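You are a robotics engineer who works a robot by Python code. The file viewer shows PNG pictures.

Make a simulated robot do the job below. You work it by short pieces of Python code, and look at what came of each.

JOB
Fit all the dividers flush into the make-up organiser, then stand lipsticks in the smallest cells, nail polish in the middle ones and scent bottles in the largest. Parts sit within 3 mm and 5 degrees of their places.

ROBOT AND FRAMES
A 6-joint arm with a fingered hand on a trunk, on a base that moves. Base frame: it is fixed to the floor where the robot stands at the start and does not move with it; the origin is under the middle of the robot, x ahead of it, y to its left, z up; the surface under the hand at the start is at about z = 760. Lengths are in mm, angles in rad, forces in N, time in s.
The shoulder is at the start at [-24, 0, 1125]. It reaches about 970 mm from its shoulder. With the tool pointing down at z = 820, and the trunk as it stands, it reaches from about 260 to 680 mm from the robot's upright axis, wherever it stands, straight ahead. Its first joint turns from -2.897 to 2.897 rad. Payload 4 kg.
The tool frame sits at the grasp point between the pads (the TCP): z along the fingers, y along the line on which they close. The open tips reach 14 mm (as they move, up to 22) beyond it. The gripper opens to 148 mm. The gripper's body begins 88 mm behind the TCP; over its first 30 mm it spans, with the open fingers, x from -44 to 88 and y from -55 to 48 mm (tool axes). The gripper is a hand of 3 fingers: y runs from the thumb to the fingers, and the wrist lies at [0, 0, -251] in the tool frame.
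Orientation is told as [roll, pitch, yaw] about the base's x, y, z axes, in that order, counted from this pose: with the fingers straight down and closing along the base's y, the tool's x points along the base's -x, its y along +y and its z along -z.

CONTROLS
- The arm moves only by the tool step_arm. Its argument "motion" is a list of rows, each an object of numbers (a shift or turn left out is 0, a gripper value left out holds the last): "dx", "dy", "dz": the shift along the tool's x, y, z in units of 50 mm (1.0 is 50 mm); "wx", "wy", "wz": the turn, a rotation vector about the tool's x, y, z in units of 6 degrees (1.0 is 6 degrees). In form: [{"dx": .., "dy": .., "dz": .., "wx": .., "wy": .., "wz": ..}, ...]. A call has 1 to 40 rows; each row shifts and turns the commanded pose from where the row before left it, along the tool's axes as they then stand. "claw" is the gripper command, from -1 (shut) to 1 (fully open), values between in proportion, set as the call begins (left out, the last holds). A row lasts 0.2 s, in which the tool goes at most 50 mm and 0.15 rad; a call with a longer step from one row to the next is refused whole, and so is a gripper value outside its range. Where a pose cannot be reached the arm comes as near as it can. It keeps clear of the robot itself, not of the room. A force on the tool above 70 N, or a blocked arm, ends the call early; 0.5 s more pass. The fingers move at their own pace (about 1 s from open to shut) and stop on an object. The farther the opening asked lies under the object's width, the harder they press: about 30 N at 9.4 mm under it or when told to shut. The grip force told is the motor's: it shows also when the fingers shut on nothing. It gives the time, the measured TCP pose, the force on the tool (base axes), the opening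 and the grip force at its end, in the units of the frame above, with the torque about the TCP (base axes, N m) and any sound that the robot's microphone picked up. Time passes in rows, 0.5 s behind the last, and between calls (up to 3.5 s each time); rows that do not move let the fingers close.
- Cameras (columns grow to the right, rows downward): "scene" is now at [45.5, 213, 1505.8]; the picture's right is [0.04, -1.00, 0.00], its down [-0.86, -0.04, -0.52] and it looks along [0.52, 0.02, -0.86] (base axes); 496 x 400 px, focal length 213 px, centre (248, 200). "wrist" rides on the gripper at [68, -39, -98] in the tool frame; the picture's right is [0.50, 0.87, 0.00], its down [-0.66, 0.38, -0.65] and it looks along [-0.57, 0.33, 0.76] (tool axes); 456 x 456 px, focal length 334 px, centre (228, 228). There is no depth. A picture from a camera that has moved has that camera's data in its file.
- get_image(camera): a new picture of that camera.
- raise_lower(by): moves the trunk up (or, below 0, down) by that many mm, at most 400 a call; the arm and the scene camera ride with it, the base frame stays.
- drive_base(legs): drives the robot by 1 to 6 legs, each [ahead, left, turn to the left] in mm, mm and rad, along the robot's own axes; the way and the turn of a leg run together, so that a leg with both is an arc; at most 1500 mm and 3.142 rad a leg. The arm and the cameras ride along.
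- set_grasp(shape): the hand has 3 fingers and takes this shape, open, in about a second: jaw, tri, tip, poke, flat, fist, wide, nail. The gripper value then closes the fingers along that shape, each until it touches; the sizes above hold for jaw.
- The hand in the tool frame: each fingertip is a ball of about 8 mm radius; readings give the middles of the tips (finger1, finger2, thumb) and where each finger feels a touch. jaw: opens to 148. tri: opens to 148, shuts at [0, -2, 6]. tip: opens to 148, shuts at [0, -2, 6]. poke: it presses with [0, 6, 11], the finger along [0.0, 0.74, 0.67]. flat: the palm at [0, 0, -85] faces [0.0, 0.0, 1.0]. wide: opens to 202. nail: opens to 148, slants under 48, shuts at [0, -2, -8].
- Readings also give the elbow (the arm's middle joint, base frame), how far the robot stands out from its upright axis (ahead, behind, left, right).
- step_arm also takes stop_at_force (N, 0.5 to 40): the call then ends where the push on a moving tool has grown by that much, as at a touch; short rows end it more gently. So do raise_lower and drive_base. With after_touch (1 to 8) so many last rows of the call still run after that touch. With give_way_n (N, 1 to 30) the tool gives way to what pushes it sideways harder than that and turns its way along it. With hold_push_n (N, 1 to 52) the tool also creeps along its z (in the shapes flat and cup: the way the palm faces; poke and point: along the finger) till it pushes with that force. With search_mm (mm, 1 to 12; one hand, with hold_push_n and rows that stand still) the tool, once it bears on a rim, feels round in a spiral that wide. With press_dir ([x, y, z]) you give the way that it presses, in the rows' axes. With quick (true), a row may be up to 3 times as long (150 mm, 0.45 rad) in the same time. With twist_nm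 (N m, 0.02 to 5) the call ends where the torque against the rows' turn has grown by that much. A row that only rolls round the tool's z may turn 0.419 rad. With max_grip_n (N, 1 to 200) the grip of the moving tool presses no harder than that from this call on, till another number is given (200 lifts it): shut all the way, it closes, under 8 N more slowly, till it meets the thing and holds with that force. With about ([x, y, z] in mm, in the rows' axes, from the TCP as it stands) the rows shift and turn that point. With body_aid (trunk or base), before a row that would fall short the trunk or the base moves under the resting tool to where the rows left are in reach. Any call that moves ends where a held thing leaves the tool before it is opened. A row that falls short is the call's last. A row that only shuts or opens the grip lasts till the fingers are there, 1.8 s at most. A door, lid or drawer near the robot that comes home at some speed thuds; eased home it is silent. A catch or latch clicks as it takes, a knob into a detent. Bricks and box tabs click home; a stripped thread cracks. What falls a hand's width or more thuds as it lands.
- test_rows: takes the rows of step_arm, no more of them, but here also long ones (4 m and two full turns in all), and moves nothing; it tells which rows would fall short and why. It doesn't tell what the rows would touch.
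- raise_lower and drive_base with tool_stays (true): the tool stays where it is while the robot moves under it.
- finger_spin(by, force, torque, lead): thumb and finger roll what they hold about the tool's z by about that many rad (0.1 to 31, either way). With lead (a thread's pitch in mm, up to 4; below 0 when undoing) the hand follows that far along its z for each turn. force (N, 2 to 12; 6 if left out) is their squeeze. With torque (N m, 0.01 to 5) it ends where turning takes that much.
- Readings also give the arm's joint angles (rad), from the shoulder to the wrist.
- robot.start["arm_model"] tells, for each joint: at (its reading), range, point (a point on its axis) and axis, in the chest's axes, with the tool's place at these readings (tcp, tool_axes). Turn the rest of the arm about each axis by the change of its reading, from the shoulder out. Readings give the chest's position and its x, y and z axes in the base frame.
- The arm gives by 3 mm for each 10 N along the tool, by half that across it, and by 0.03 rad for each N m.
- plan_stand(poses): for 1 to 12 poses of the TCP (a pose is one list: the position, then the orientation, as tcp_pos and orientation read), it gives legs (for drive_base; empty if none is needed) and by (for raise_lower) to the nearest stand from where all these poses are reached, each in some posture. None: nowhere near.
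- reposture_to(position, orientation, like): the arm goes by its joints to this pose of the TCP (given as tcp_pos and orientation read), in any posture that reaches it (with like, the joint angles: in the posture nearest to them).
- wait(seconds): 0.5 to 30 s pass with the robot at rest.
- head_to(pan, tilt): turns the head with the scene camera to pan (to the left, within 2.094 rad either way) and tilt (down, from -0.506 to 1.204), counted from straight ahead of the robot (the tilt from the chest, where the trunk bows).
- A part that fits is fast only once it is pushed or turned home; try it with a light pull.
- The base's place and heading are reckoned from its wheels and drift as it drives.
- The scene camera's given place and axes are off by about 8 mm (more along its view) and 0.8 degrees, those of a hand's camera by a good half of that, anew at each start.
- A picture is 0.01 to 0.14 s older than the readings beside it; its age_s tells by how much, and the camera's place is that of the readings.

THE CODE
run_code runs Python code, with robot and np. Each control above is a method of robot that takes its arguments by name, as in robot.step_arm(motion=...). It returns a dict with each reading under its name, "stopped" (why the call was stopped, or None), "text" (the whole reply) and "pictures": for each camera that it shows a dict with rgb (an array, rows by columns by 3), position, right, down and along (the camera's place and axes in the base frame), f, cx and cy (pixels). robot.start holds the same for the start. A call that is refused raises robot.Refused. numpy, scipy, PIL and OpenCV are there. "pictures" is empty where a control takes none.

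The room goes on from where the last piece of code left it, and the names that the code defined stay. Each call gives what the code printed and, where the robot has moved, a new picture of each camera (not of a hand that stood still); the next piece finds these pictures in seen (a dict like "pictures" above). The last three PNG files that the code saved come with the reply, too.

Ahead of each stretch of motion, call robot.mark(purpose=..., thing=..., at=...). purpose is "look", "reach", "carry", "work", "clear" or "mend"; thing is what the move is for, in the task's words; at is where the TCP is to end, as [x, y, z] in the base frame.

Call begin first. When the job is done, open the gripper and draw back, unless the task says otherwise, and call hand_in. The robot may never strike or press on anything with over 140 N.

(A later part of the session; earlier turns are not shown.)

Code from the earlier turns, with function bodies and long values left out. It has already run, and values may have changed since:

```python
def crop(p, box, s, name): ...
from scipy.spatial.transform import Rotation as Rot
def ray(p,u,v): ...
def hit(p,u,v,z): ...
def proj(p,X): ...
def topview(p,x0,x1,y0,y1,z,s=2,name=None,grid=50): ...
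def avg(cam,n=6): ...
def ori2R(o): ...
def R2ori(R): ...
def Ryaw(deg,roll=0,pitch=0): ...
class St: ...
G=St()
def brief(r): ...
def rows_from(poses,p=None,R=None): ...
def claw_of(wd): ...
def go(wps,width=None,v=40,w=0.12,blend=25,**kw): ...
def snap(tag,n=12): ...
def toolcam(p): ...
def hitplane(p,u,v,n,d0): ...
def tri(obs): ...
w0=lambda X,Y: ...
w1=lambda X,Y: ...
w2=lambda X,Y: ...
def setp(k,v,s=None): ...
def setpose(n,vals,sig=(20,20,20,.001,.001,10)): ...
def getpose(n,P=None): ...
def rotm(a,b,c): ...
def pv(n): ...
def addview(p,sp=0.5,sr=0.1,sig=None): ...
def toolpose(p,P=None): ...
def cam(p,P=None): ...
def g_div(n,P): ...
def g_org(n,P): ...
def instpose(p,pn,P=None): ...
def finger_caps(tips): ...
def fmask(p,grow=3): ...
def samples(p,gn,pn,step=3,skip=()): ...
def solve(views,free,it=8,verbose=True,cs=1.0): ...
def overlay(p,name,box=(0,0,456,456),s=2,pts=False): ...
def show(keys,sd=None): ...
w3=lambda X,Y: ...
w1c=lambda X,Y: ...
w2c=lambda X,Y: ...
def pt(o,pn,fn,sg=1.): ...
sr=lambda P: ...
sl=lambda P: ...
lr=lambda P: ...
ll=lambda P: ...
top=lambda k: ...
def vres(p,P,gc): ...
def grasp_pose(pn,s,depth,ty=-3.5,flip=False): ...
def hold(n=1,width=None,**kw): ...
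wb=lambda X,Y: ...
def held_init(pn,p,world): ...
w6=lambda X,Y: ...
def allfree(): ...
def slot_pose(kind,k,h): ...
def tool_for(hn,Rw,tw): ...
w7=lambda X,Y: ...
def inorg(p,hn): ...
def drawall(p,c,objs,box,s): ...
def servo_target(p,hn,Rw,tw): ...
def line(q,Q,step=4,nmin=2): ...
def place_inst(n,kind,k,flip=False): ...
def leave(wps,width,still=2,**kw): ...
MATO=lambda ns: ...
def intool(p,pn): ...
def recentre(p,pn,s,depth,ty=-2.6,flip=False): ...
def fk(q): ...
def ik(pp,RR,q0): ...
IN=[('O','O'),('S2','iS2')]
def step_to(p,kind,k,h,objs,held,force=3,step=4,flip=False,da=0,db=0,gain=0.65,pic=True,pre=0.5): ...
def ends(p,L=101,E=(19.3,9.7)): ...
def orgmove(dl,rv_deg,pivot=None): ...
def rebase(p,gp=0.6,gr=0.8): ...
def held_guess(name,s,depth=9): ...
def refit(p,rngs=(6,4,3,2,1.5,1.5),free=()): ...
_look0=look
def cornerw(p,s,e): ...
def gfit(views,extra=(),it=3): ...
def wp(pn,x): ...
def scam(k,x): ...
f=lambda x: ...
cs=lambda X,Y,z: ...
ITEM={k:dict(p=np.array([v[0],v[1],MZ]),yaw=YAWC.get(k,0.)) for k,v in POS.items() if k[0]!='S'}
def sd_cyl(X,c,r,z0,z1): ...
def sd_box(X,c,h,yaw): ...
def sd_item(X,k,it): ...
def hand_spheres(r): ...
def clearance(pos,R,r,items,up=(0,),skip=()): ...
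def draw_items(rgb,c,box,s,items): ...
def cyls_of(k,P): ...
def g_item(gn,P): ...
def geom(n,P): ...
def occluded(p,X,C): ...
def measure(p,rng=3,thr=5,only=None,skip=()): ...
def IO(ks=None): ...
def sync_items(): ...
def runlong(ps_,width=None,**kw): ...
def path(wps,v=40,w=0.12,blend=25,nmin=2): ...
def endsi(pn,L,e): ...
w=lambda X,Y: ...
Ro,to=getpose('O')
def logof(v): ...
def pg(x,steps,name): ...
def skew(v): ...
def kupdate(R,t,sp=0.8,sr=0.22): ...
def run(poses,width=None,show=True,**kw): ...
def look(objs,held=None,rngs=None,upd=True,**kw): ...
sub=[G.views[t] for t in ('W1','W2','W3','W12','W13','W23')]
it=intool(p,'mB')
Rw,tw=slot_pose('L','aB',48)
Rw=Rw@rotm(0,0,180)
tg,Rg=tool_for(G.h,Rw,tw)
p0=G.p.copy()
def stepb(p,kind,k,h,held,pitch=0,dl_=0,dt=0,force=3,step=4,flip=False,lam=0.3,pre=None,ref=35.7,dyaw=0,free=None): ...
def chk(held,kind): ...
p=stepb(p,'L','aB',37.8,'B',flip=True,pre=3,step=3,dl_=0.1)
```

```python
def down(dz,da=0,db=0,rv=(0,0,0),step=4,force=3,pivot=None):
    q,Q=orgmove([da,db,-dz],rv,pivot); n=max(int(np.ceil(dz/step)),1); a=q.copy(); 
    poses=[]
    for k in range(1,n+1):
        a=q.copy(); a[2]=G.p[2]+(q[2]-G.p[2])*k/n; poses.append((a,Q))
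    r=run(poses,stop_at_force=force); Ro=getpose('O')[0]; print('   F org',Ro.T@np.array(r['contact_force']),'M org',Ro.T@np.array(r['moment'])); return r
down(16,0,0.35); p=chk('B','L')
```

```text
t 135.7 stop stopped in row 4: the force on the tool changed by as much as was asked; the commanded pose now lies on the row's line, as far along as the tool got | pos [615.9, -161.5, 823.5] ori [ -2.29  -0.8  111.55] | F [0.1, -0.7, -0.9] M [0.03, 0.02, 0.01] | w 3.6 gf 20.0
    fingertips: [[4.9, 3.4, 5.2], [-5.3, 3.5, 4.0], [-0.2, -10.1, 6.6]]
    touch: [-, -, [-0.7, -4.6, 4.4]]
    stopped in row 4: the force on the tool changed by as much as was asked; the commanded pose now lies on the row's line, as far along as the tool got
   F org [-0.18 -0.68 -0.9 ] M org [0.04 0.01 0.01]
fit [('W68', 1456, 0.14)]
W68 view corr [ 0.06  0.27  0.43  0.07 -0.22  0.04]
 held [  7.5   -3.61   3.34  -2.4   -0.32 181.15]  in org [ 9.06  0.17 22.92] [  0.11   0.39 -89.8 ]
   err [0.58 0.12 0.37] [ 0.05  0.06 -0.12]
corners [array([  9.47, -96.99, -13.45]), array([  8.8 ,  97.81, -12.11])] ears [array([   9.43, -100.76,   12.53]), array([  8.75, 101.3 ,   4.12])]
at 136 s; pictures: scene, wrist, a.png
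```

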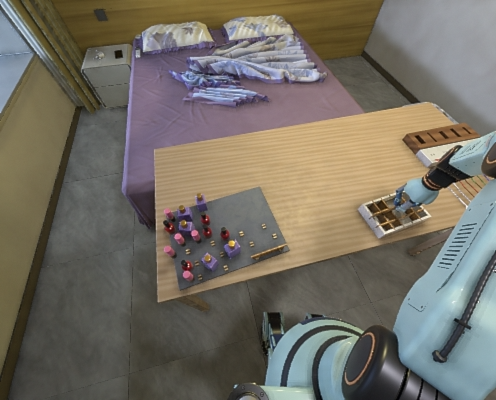

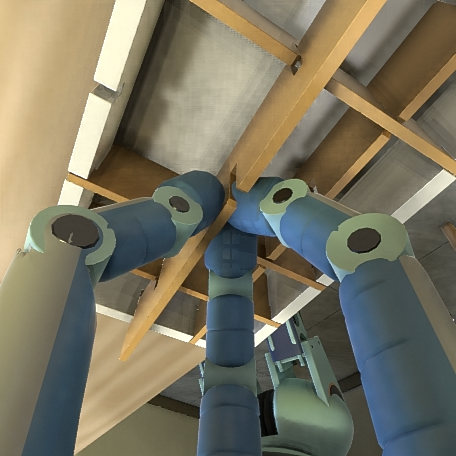

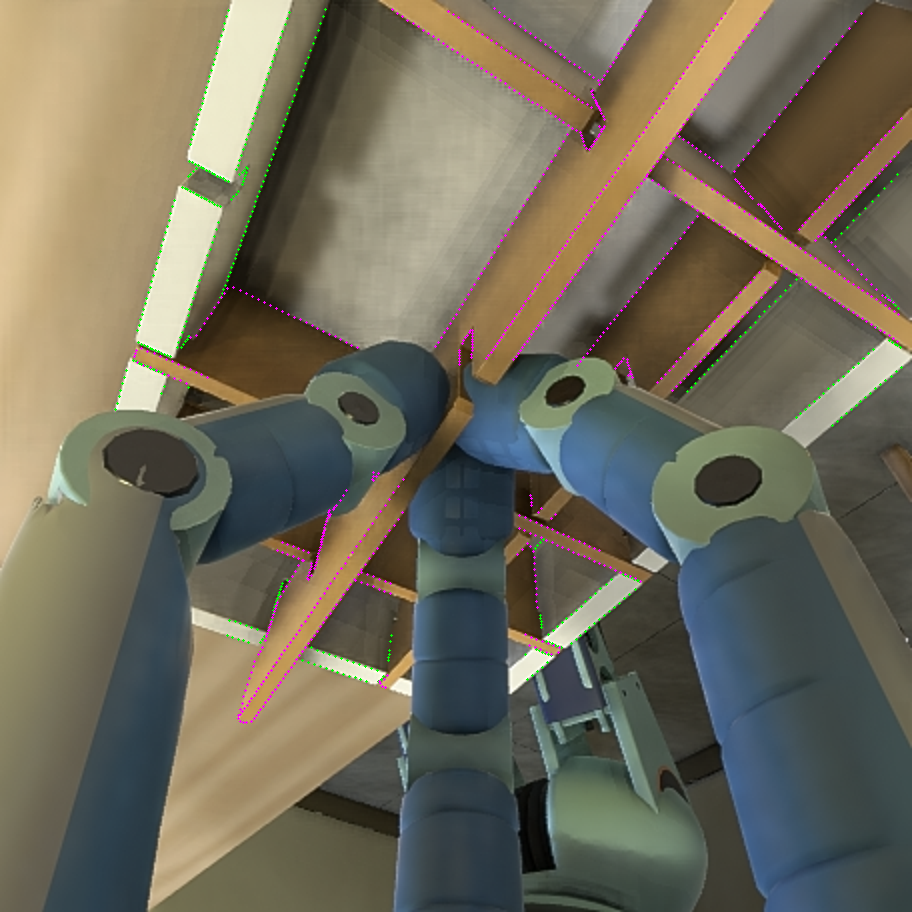

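```python
down(10.5,-0.45,-0.6,step=3,force=4); p=chk('B','L')
```

```text
t 136.9 stop None | pos [616.5, -161.4, 814.1] ori [ -2.41  -0.74 111.61] | F [1.3, -2.5, 1.5] M [0.03, 0.0, -0.02] | w 3.6 gf 20.3
    fingertips: [[4.9, 3.4, 5.2], [-5.3, 3.5, 4.0], [-0.2, -10.1, 6.6]]
    touch: [-, -, [0.2, -5.0, 5.3]]
   F org [ 0.24 -2.81  1.5 ] M org [ 0.03 -0.01 -0.02]
fit [('W69', 1449, 0.14)]
W69 view corr [-0.52 -0.34  0.39  0.07 -0.12  0.02]
 held [  7.16  -3.6    3.27  -2.22   0.12 180.74]  in org [ 8.17  0.02 13.34] [  0.32   0.84 -90.2 ]
   err [-0.29  0.65  1.09] [ 0.04  0.02 -0.12]
corners [array([  8.03, -96.85, -23.77]), array([  8.7 ,  97.93, -20.93])] ears [array([   7.87, -100.83,    2.17]), array([  8.63, 101.29,  -4.68])]
at 137 s; pictures: scene, wrist, a.png
```

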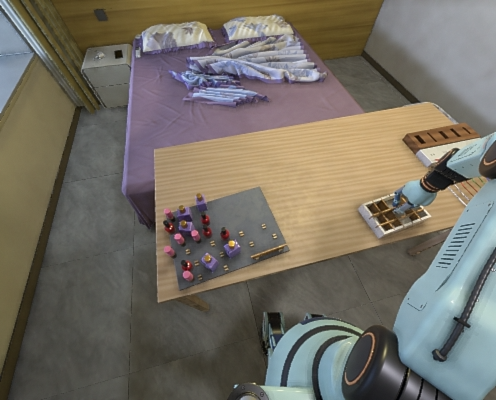

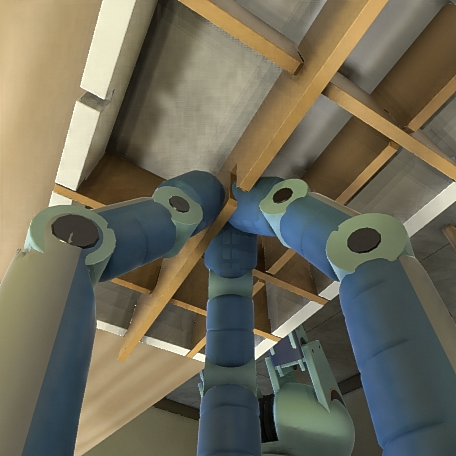

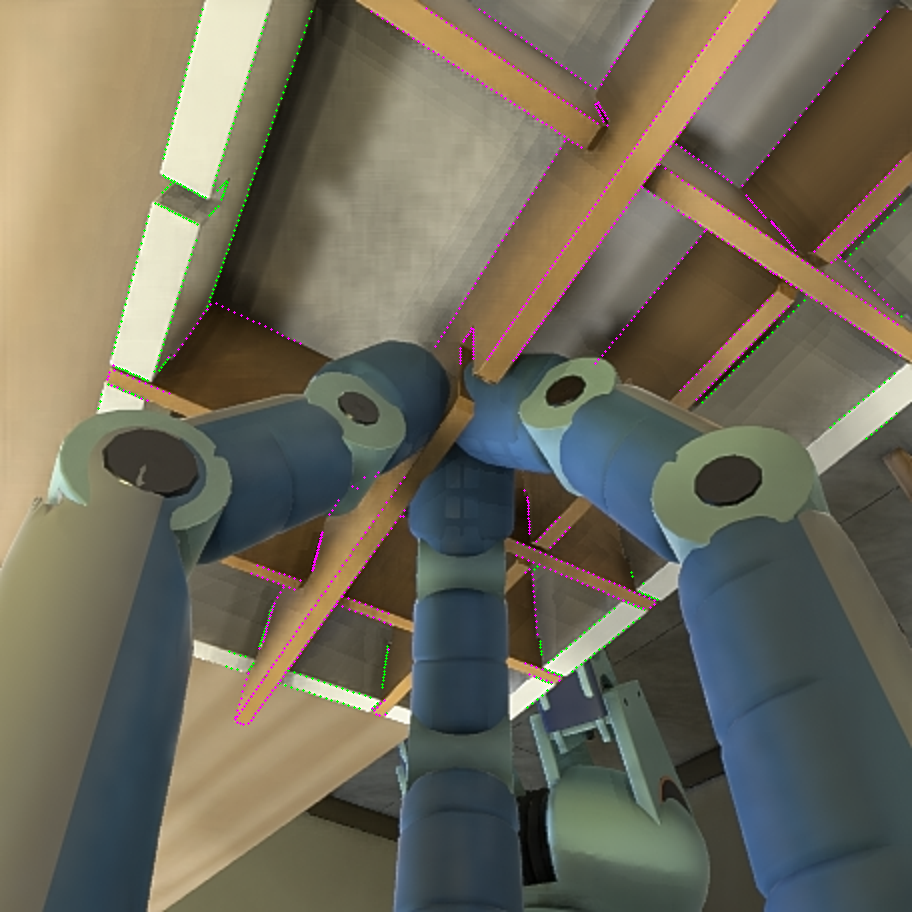

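```python
poses=[orgmove([0.4,-0.8,0.3],[-0.3,0,0]),orgmove([0.4,-0.7,-1.5],[-0.8,0,0]),orgmove([0.4,-0.7,-3.5],[-0.8,0,0]),orgmove([0.4,-0.6,-6],[-0.8,0,0])]
r=run(poses,stop_at_force=5); print(Ro.T@np.array(r['contact_force'])); p=chk('B','L')
```

```text
t 138.1 stop None | pos [617.5, -161.3, 808.7] ori [ -2.69  -0.23 111.61] | F [-1.7, -0.5, -0.1] M [-0.01, 0.02, 0.0] | w 3.5 gf 19.8
    fingertips: [[4.9, 3.4, 5.2], [-5.3, 3.5, 4.0], [-0.2, -10.1, 6.6]]
    touch: [-, -, [-0.1, -3.7, 4.8]]
[-1.76  0.19 -0.1 ]
fit [('W70', 1457, 0.14)]
W70 view corr [-0.55 -0.58 -0.04 -0.02 -0.18  0.02]
 held [  7.16  -3.89   4.1   -2.54  -0.29 181.06]  in org [ 8.99 -0.21  8.  ] [  0.29  -0.22 -89.93]
   err [-0.22  0.99  0.77] [ 0.31 -0.19 -0.14]
corners [array([  9.28, -97.74, -27.32]), array([  9.05,  97.06, -28.07])] ears [array([   9.15, -101.24,   -1.31]), array([  8.97, 100.72, -11.88])]
at 138 s; pictures: scene, wrist, a.png
```

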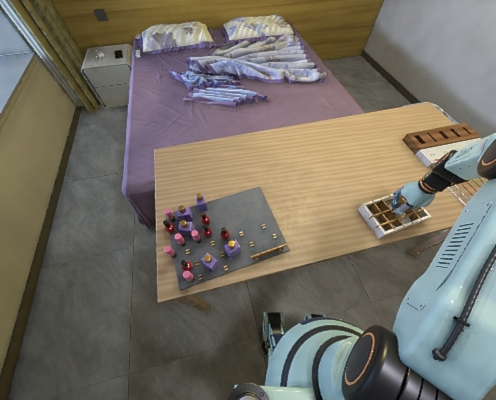

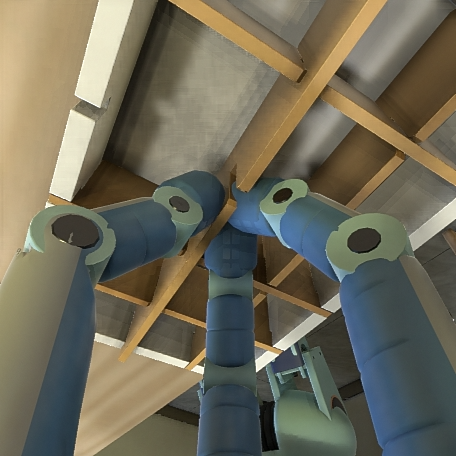

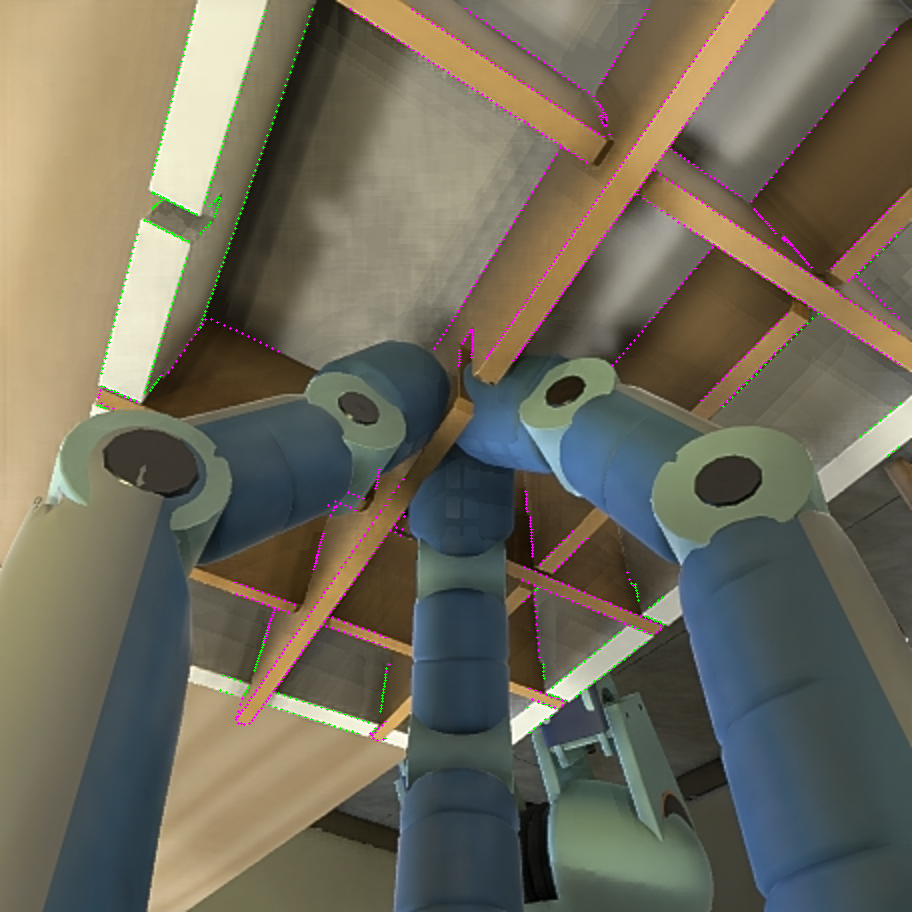

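```python
robot.mark(purpose='work',thing='second long divider (press flush)',at=(G.p+[0,0,-9]).round().tolist())
poses=[orgmove([-0.7,0,-1.3],[0,0,0]),orgmove([-0.7,0,-4],[0,0,0]),orgmove([-0.7,0,-7],[0,0,0]),orgmove([-0.7,0,-10.5],[0,0,0])]
r=run(poses,stop_at_force=7); print(Ro.T@np.array(r['contact_force'])); p=chk('B','L')
```

```text
t 139.7 stop stopped in row 4: the force on the tool changed by as much as was asked; the commanded pose now lies on the row's line, as far along as the tool got | pos [615.6, -163.1, 801.0] ori [ -2.69  -0.23 111.61] | F [-0.1, -0.9, 1.0] M [0.01, 0.08, 0.0] | w 3.5 gf 19.8
    fingertips: [[4.9, 3.4, 5.2], [-5.3, 3.5, 4.0], [-0.2, -10.1, 6.6]]
    touch: [-, [-25.7, 12.8, -3.5], [-0.5, -4.8, 4.9]]
    stopped in row 4: the force on the tool changed by as much as was asked; the commanded pose now lies on the row's line, as far along as the tool got
[-0.44 -0.79  1.  ]
fit [('W71', 1424, 0.12)]
W71 view corr [ 0.58 -0.    1.34  0.03 -0.17  0.04]
 held [  7.18  -3.96   4.14  -2.51  -0.32 181.05]  in org [ 8.53 -1.09  1.57] [  0.36  -0.14 -89.9 ]
   err [0.34 0.04 0.93] [ 0.4  -0.16 -0.09]
corners [array([  8.93, -98.58, -33.89]), array([  8.59,  96.22, -34.37])] ears [array([   8.77, -102.11,   -7.88]), array([  8.48,  99.86, -18.18])]
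at 140 s; pictures: scene, wrist, a.png
```

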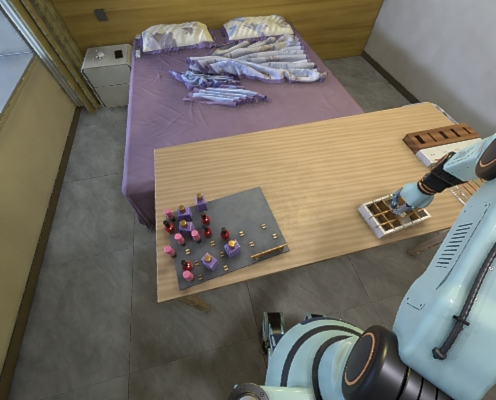

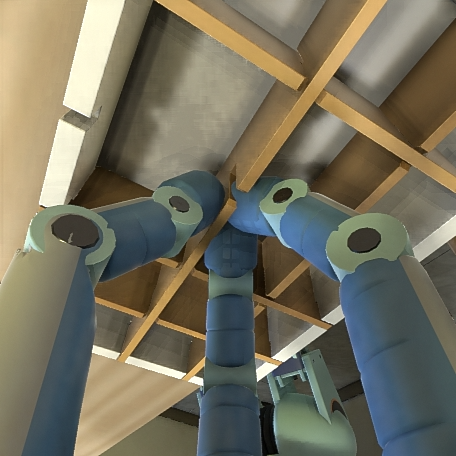

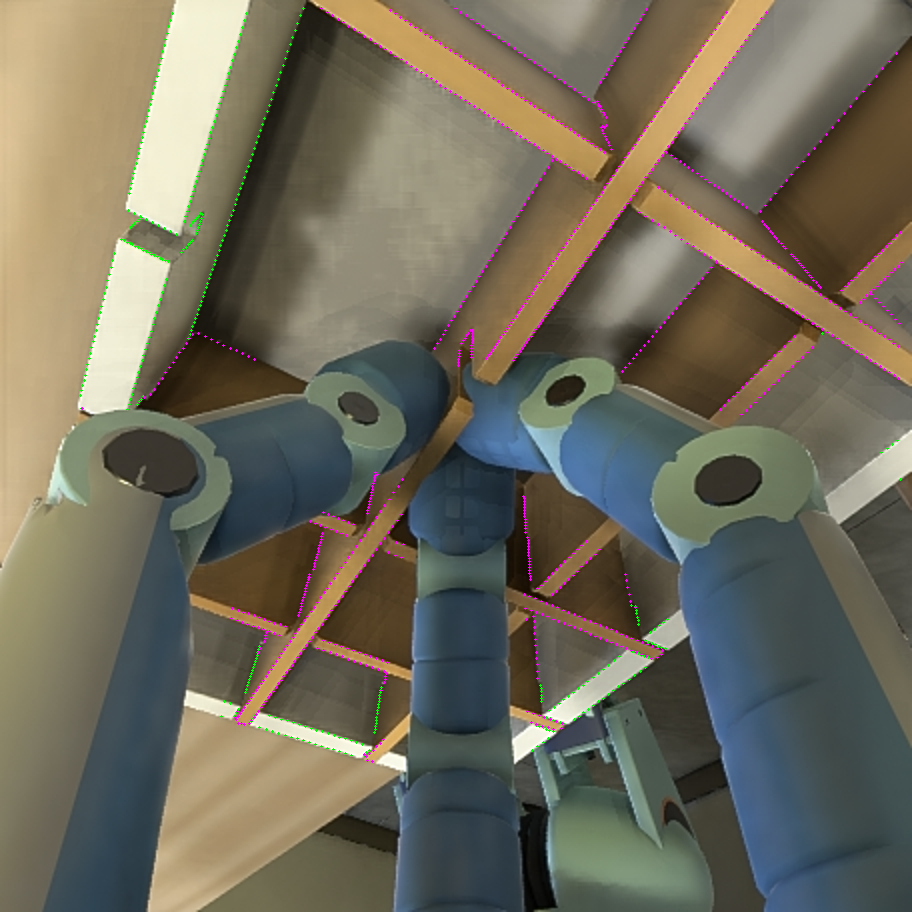

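```python
place_inst('B','L','aB',flip=True); IN.append(('B','iB'))
robot.mark(purpose='clear',thing='second long divider',at=(G.p+[0,0,40]).round().tolist())
p0=G.p.copy()
leave([(p0+[0,0,42],Ryaw(112.5))],11,still=1)
p=look(IN,free=[pn for gn,pn in IN[1:]]); print([pv(pn) for gn,pn in IN[1:]]); overlay(p,'b.png')
sub=[G.views[t] for t in ('W3','W4','W23')]
solve(sub,['mS1']+['v'+v['tag'] for v in sub],verbose=False); print(pv('mS1'))
tg,Rg=grasp_pose('mS1',11,6.5,ty=-2.6)
print(tg,clearance(tg,Rg,26,ITEM,up=(0,20)))
print(robot.test_rows(motion=rows_from([(np.array([540,50,890.]),Ryaw(-170)),(np.array([460,250,880.]),Ryaw(-85)),(tg+[0,0,26],Rg),(tg,Rg)]))['text'])
```

```text
t 141.8 stop None | pos [617.0, -163.2, 841.5] ori [ -0.17   0.06 112.59] | F [0.5, -0.4, -0.4] M [-0.01, -0.02, 0.03] | w 12.1 gf 0.0
    fingertips: [[10.5, 6.6, 5.8], [-10.8, 6.5, 5.1], [0.8, -14.1, 5.6]]
fit [('W72', 1361, 0.15)]
W72 view corr [-0.63 -0.48  1.09  0.05 -0.14  0.02]
   err [ 0.22 -0.06 -1.22] [ 0.04 -0.34  0.09]
[array([  0.12,  59.6 ,   0.2 ,  -0.22,  -0.01, 179.99]), array([-30.49,  -0.03,   0.1 ,  -0.01,  -0.01,  90.09]), array([ -1.01, -60.36,   1.04,   0.16,  -0.44, 179.98]), array([ -0.01,  19.9 ,   0.25,   0.81,   0.02, 180.03]), array([  8.54,  -0.56,   0.3 ,   0.12,  -0.02, -89.98])]
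[428.87 326.68 804.24   0.02   0.   112.61]
[427.04 337.83 803.74] (30.33012234098252, 'C5')
every row is in reach
fingertips at the last pose, as now bent (base frame): [[429.0, 351.0, 798.0], [438.0, 331.0, 799.0], [414.0, 333.0, 798.0]]
at 142 s; pictures: scene, wrist, b.png
```

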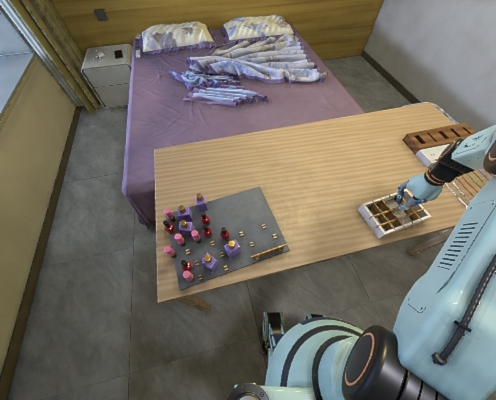

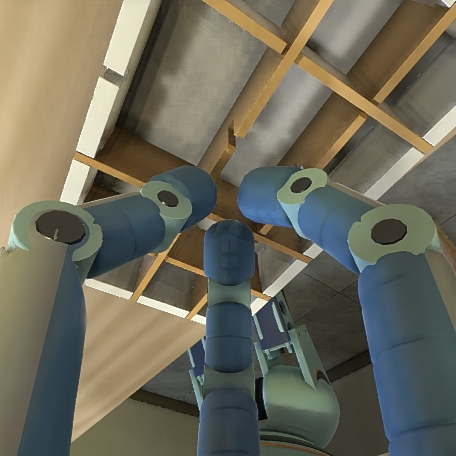

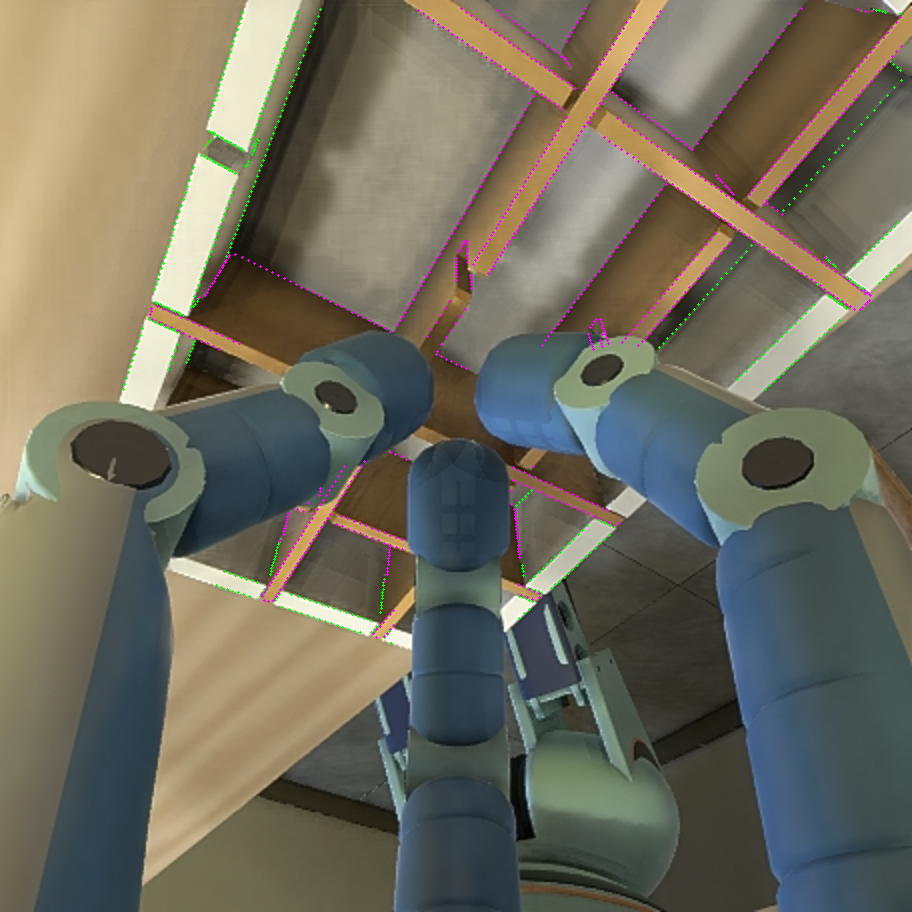

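```python
robot.mark(purpose='reach',thing='last short divider (both slots down)',at=tg.round().tolist())
runlong(path([(G.p+[-15,40,30],Ryaw(-230)),([540,70,885],Ryaw(-160)),(tg+[15,-45,60],Ryaw(-78)),(tg+[0,0,26],Rg)],v=42,w=0.145,blend=15),width=36)
setp('mS1.z',804.7,0.2)
p=look(MATO(['S1']),free=['mS1']); print(pv('mS1'),intool(p,'mS1'))
tg,Rg=grasp_pose('mS1',11,6.5,ty=-2.6)
run(line(tg,Rg,7))
p=look(MATO(['S1'])); it=intool(p,'mS1'); print(it); overlay(p,'b.png')
assert abs(it[0][1]+2.6)<1.8 and abs(it[0][0]+11)<2.5 and it[0][2]<1.5
hold(2,0,max_grip_n=20)
held_guess('S1',-it[0][0],6-it[0][2]+1)
Rw,tw=slot_pose('S','b3',48); Rw=Rw@rotm(0,2.3,0)
tg,Rg=tool_for(G.h,Rw,tw); print(tg,np.rad2deg(R2ori(Rg)))
robot.mark(purpose='carry',thing='last short divider (both slots down)',at=(tg-[0,0,42]).round().tolist())
p0=G.p.copy()
runlong(path([(p0+[0,0,45],G.R),(p0+[25,-70,75],Ryaw(-60)),(tg+[-10,30,28],Ryaw(17)),(tg,Rg)],v=42,w=0.145,blend=12))
p=chk('S1','S')
```

```text
t 147.1 stop None | pos [426.0, 336.7, 830.2] ori [ -0.29  -0.23 -67.32] | F [-0.5, 0.0, -0.5] M [0.01, 0.02, -0.01] | w 36.0 gf 0.0
    fingertips: [[21.5, 12.4, 6.1], [-22.4, 12.9, 3.8], [-0.4, -26.4, 5.9]]
fit [('W73', 328, 0.08)]
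W73 view corr [ 0.01 -0.    0.18  0.02  0.01  0.  ]
   err [-0.63 -0.92  0.45] [-0.32  0.16  0.09]
[428.96 327.11 804.68   0.06   0.   112.54] (array([-9.93, -1.31, 25.55]), np.float64(0.1620079707390895))
t 148.4 stop None | pos [427.3, 338.0, 804.3] ori [ -0.17  -0.06 -67.32] | F [-0.1, 0.4, -0.5] M [-0.02, -0.03, 0.01] | w 36.0 gf 0.1
    fingertips: [[21.5, 12.4, 6.1], [-22.4, 12.9, 3.8], [-0.4, -26.4, 5.9]]
fit [('W74', 372, 0.1)]
W74 view corr [-0.36  0.25 -0.86  0.02 -0.04 -0.02]
   err [-0.67  0.22 -0.7 ] [-0.16  0.12  0.1 ]
(array([-11.46,  -2.09,  -1.18]), np.float64(0.10382862665573447))
t 150.3 stop None | pos [425.2, 340.2, 804.1] ori [ -0.17  -0.06 -67.32] | F [-1.0, 0.3, 0.7] M [0.01, 0.02, 0.0] | w 6.5 gf 20.3
    mean force: [0.11, -0.06, -0.05]
    fingertips: [[6.1, 4.5, 3.8], [-5.9, 4.5, 3.9], [0.3, -9.3, 4.4]]
    touch: [[3.9, 1.8, 4.2], [-2.4, 1.8, 3.7], [0.6, -4.3, 5.3]]
[ 604.64 -177.96  850.  ] [-2.   -2.3  22.58]
t 154.2 stop None | pos [604.3, -177.4, 848.5] ori [-1.89 -2.41 22.8 ] | F [0.7, 0.0, -0.5] M [0.02, 0.0, -0.02] | w 6.4 gf 19.7
    fingertips: [[4.1, 5.0, 3.5], [-5.3, 5.5, 3.6], [0.3, -9.3, 4.4]]
    touch: [-, -, [-0.1, -4.4, 4.9]]
fit [('W76', 1881, 0.13)]
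W76 view corr [0.6  0.04 0.64 0.06 0.03 0.08]
 held [ 12.31  -2.6    2.1   -2.03  -1.82 180.17]  in org [  0.54 -18.9   46.32] [  -0.16    0.6  -179.63]
   err [-0.73  0.93 -1.65] [ 0.18 -0.06  0.26]
corners [array([-56.93, -19.17,  10.02]), array([ 58.76, -18.43,  11.23])] ears [array([-61.35, -19.27,  35.97]), array([ 62.64, -18.48,  37.27])]
at 154 s; pictures: scene, wrist, b.png, a.png
```

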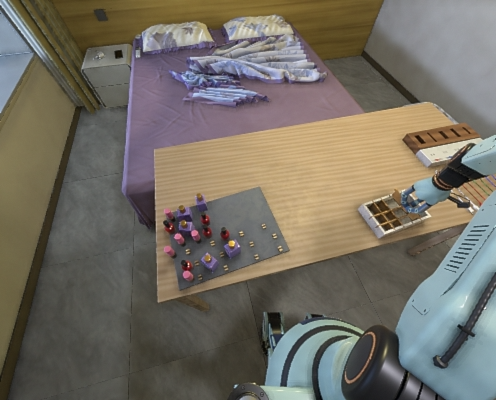

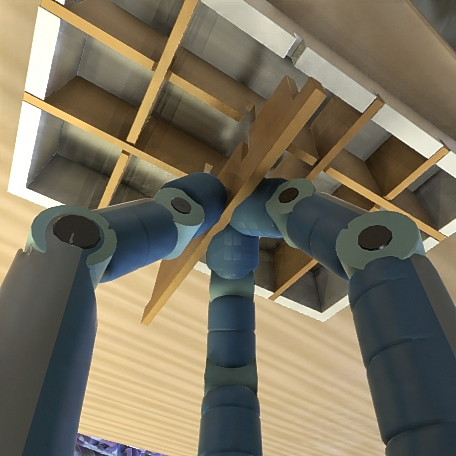

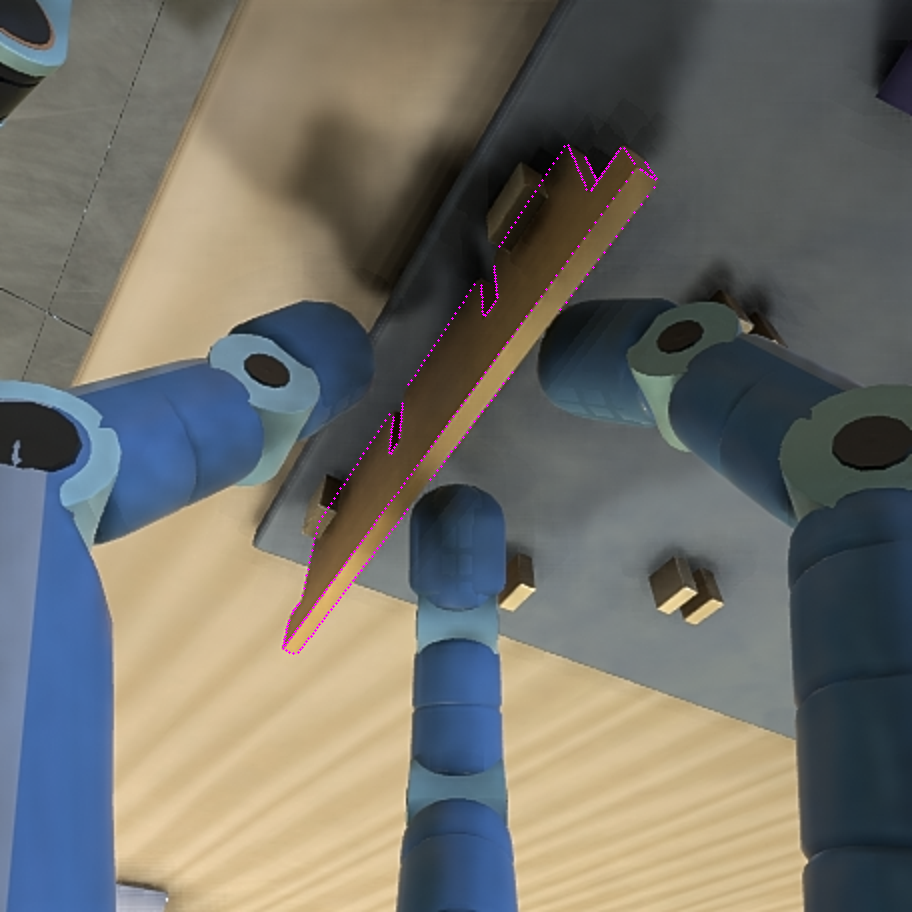

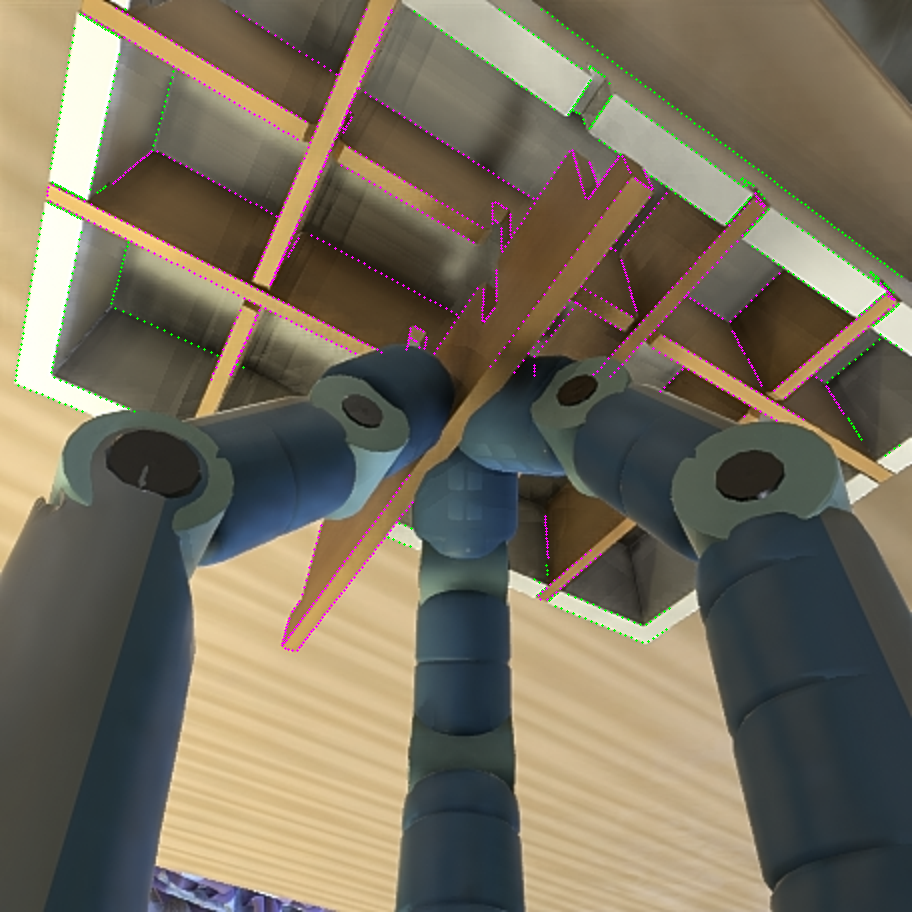

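```python
p=stepb(p,'S','b3',38.3,'S1',pitch=1.8,pre=2.5,step=3,dl_=0.1)
```

```text
cmd delta (org axes) [-1.62 -0.68 -8.81] rot [-0.09 -1.28 -0.19]
t 155.5 stop None | pos [604.1, -179.5, 839.6] ori [-1.89 -3.61 22.23] | F [0.7, -0.6, -0.2] M [0.0, 0.02, -0.01] | w 6.4 gf 19.7
    fingertips: [[4.1, 5.0, 3.5], [-5.3, 5.5, 3.6], [0.3, -9.3, 4.4]]
    touch: [-, -, [-0.4, -4.1, 5.1]]
   F org [ 0.42 -0.82 -0.2 ] M org [ 0.01  0.02 -0.01]
fit [('W77', 1854, 0.12)]
W77 view corr [-0.16 -0.06  0.53  0.02 -0.01  0.07]
 held [ 12.34  -2.58   2.05  -2.08  -1.78 180.16]  in org [ -0.44 -21.    38.05] [ -0.22   1.8  179.87]
   err [ 0.73 -0.47 -0.41] [ 0.18  0.08 -0.04]
corners [array([-57.14, -20.74,   0.55]), array([ 58.5 , -21.  ,   4.19])] ears [array([-62.11, -20.83,  26.41]), array([ 61.83, -21.11,  30.31])]
at 156 s; pictures: scene, wrist, a.png
```

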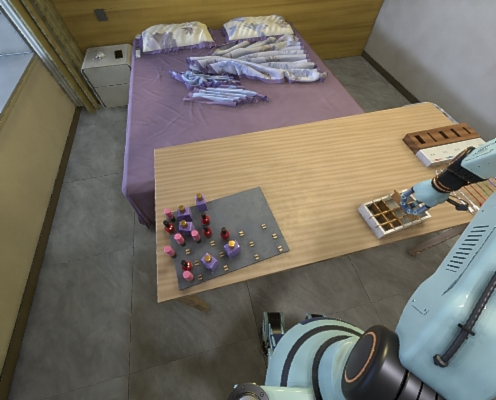

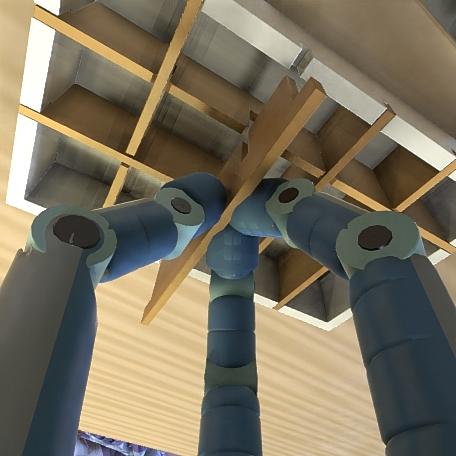

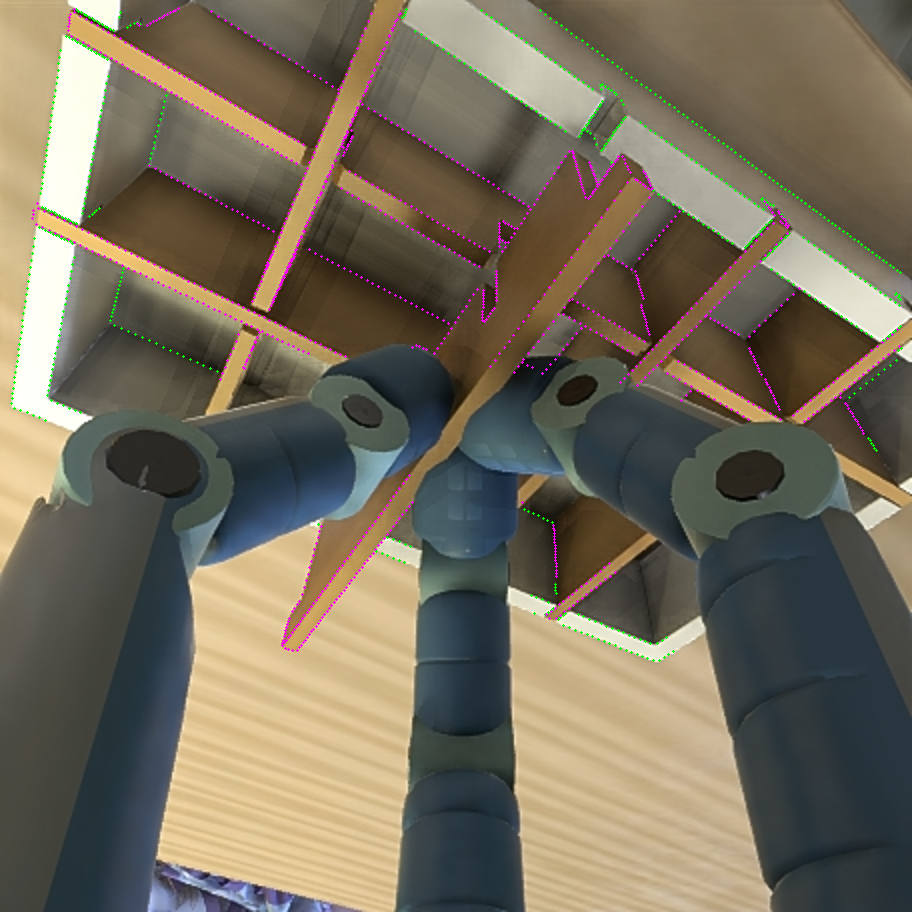

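```python
p=stepb(p,'S','b3',25.3,'S1',pitch=1.8,pre=1.2,step=3,dl_=0.25,force=4)
```

```text
cmd delta (org axes) [ -0.21   0.55 -12.93] rot [-0.09  0.01  0.09]
t 156.8 stop None | pos [603.9, -177.1, 830.3] ori [-1.95 -3.5  22.4 ] | F [-0.8, 0.4, -0.1] M [0.01, 0.03, 0.01] | w 6.4 gf 20.1
    fingertips: [[4.1, 5.0, 3.5], [-5.3, 5.5, 3.6], [0.3, -9.3, 4.4]]
    touch: [-, -, [0.0, -4.3, 5.6]]
   F org [-0.59  0.68 -0.1 ] M org [0.02 0.02 0.01]
fit [('W78', 1761, 0.13)]
W78 view corr [-0.14 -0.3  -0.11  0.02 -0.03  0.08]
 held [ 12.2   -2.62   2.21  -2.05  -1.96 180.29]  in org [ -0.67 -20.89  27.47] [  -0.1     1.55 -179.89]
   err [ 0.75 -0.66  1.97] [ 0.16  0.14 -0.01]
corners [array([-57.53, -20.94,  -9.78]), array([ 58.12, -20.71,  -6.65])] ears [array([-62.39, -20.99,  16.1 ]), array([ 61.57, -20.75,  19.46])]
at 157 s; pictures: scene, wrist, a.png
```

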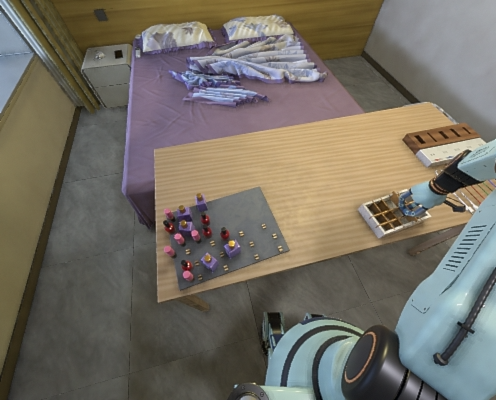

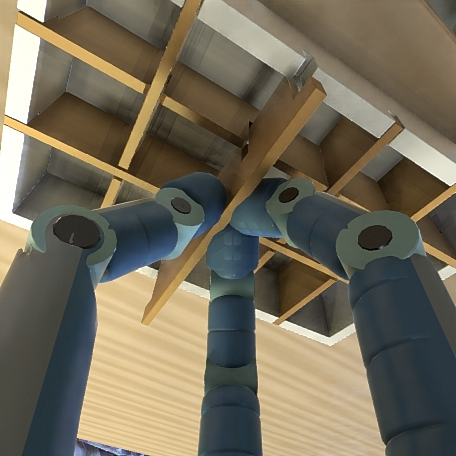

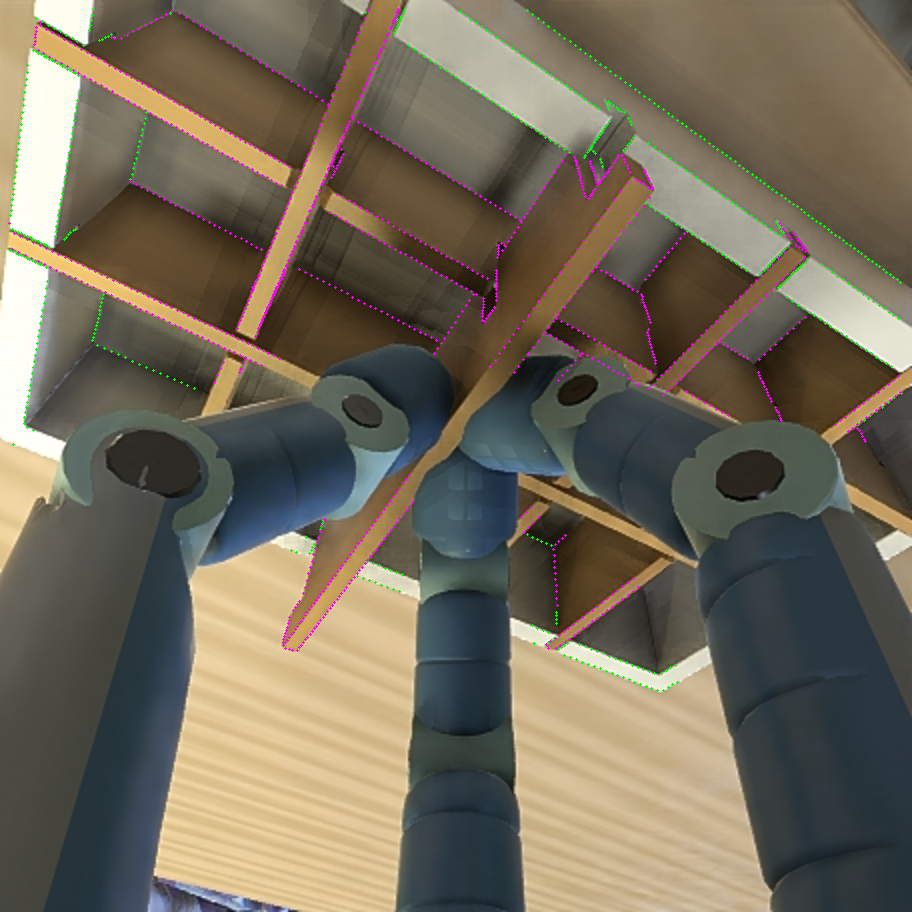

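```python
poses=[orgmove([-0.15,0,-3],[0,0,0]),orgmove([-0.2,0.1,-5],[0,0,0]),orgmove([0.1,0.6,-7.5],[0,0.7,0]),orgmove([0.3,0.7,-10.5],[0,1.3,0]),orgmove([0.3,0.7,-13.5],[0,1.3,0])]
r=run(poses,stop_at_force=4); print(Ro.T@np.array(r['contact_force'])); p=chk('S1','S')
```

```text
t 158.3 stop stopped in row 5: the force on the tool changed by as much as was asked; the commanded pose now lies on the row's line, as far along as the tool got | pos [603.6, -177.3, 822.4] ori [-2.23 -2.75 22.35] | F [-2.0, -0.6, 2.3] M [0.0, -0.07, -0.02] | w 6.2 gf 20.0
    fingertips: [[6.2, 5.2, 3.9], [-5.3, 5.5, 3.6], [0.3, -9.3, 4.4]]
    touch: [-, -, [-0.2, -4.1, 4.9]]
    stopped in row 5: the force on the tool changed by as much as was asked; the commanded pose now lies on the row's line, as far along as the tool got
[-2.08  0.21  2.3 ]
fit [('W79', 1646, 0.13)]
W79 view corr [-0.92  0.35 -0.98  0.04 -0.05  0.1 ]
 held [ 11.58  -2.68   3.22  -1.04   1.79 179.9 ]  in org [ -1.68 -19.06  20.31] [  1.26   4.6  179.83]
   err [-0.3   0.9  -0.94] [-0.37  0.49 -0.07]
corners [array([-56.48, -19.68, -19.9 ]), array([ 58.84, -20.02, -10.62])] ears [array([-62.7 , -19.09,   5.68]), array([ 60.9 , -19.46,  15.62])]
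at 158 s; pictures: scene, wrist, a.png
```

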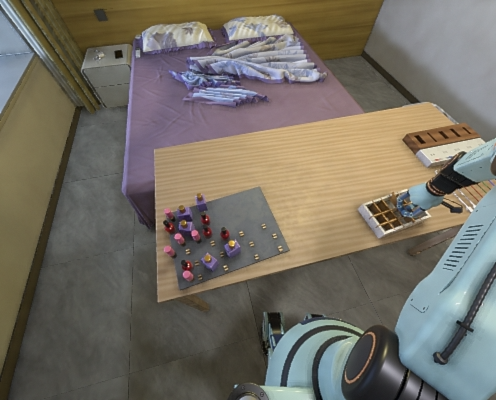

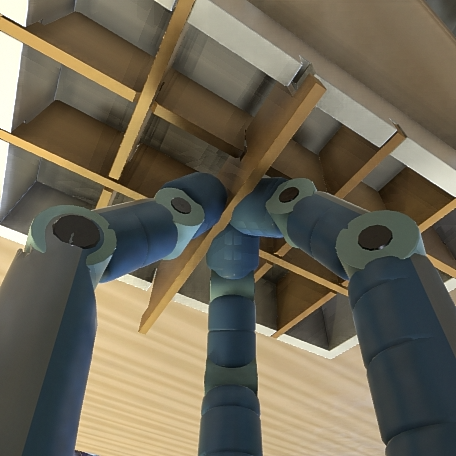

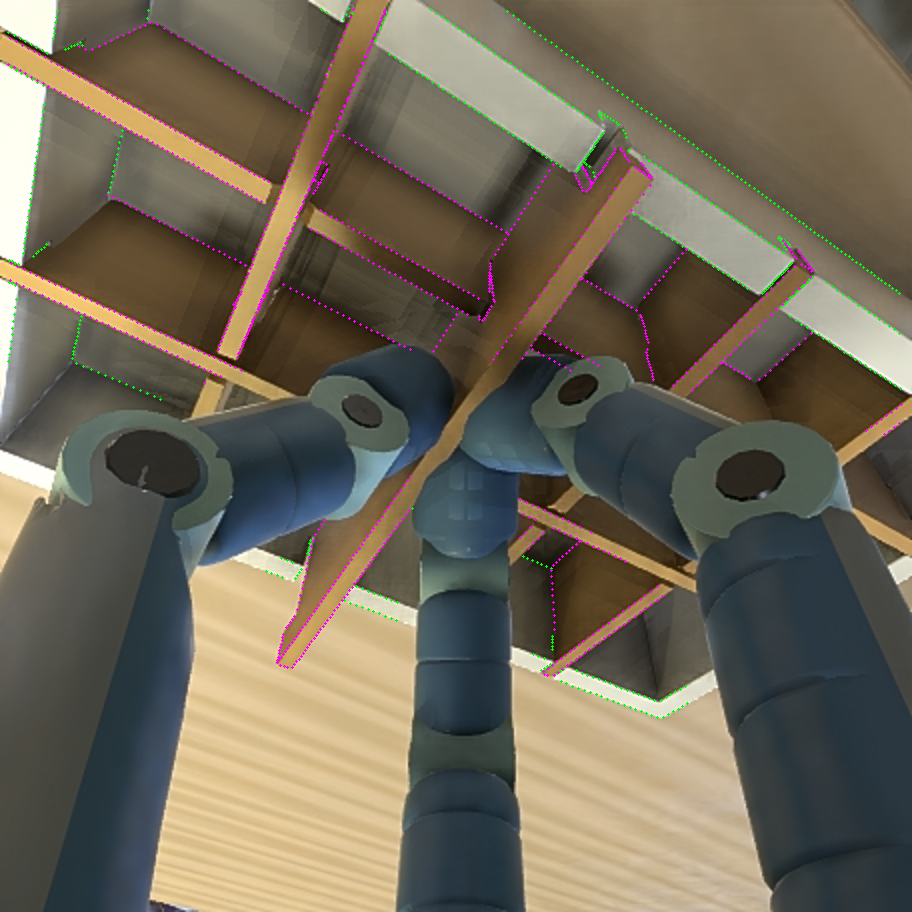

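```python
def plate_pose(kind,k,h,pitch=0,dl_=0,dt=0,ref=35.7):
    Rw,tw=slot_pose(kind,k,h); Ro,to=getpose('O'); Rp=Rw@rotm(0,pitch,0); sh=(Rw-Rp)@np.array([0,0,-ref]); sh[2]=0
    return tool_for(G.h,Rp,tw+sh+Ro@np.array([dl_,dt,0]))
robot.mark(purpose='mend',thing='last short divider (corner caught on the notch floor)',at=G.p.round().tolist())
R,t=toolpose(p); print(Ro.T@(t-G.p))
poses=[plate_pose('S','b3',22.8,3.2,0.2),plate_pose('S','b3',24.6,2.0,-0.7),plate_pose('S','b3',23.4,1.3,-0.7),plate_pose('S','b3',21.5,0.7,-0.6)]
print([Ro.T@(a-G.p) for a,b in poses])
r=run(poses,stop_at_force=5); print(Ro.T@np.array(r['contact_force'])); p=chk('S1','S')
```

```text
[ 0.11  0.87 -0.49]
[array([-0.11, -0.13,  2.33]), array([-0.34, -0.13,  4.37]), array([ 0.06, -0.13,  3.31]), array([ 0.5 , -0.13,  1.53])]
t 159.5 stop None | pos [605.1, -177.7, 822.5] ori [-0.92  1.6  22.69] | F [-0.5, 0.0, -0.7] M [-0.01, -0.04, 0.02] | w 6.2 gf 20.4
    fingertips: [[5.0, 4.9, 3.1], [-5.3, 5.5, 3.6], [0.3, -9.3, 4.4]]
    touch: [-, -, [0.1, -3.6, 4.8]]
[-0.46  0.19 -0.7 ]
fit [('W80', 1689, 0.13)]
W80 view corr [-0.4  -0.26  0.3  -0.05 -0.12  0.1 ]
 held [ 12.01  -2.53   2.65  -0.83   0.05 180.14]  in org [  0.46 -19.46  20.36] [   0.2    -1.52 -179.68]
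   err [ 0.8   0.84 -0.46] [-0.19  0.44  0.1 ]
corners [array([-58.31, -19.91, -13.8 ]), array([ 57.35, -19.27, -16.86])] ears [array([-61.77, -19.84,  12.3 ]), array([ 62.18, -19.15,   9.02])]
at 159 s; pictures: scene, wrist, a.png
```

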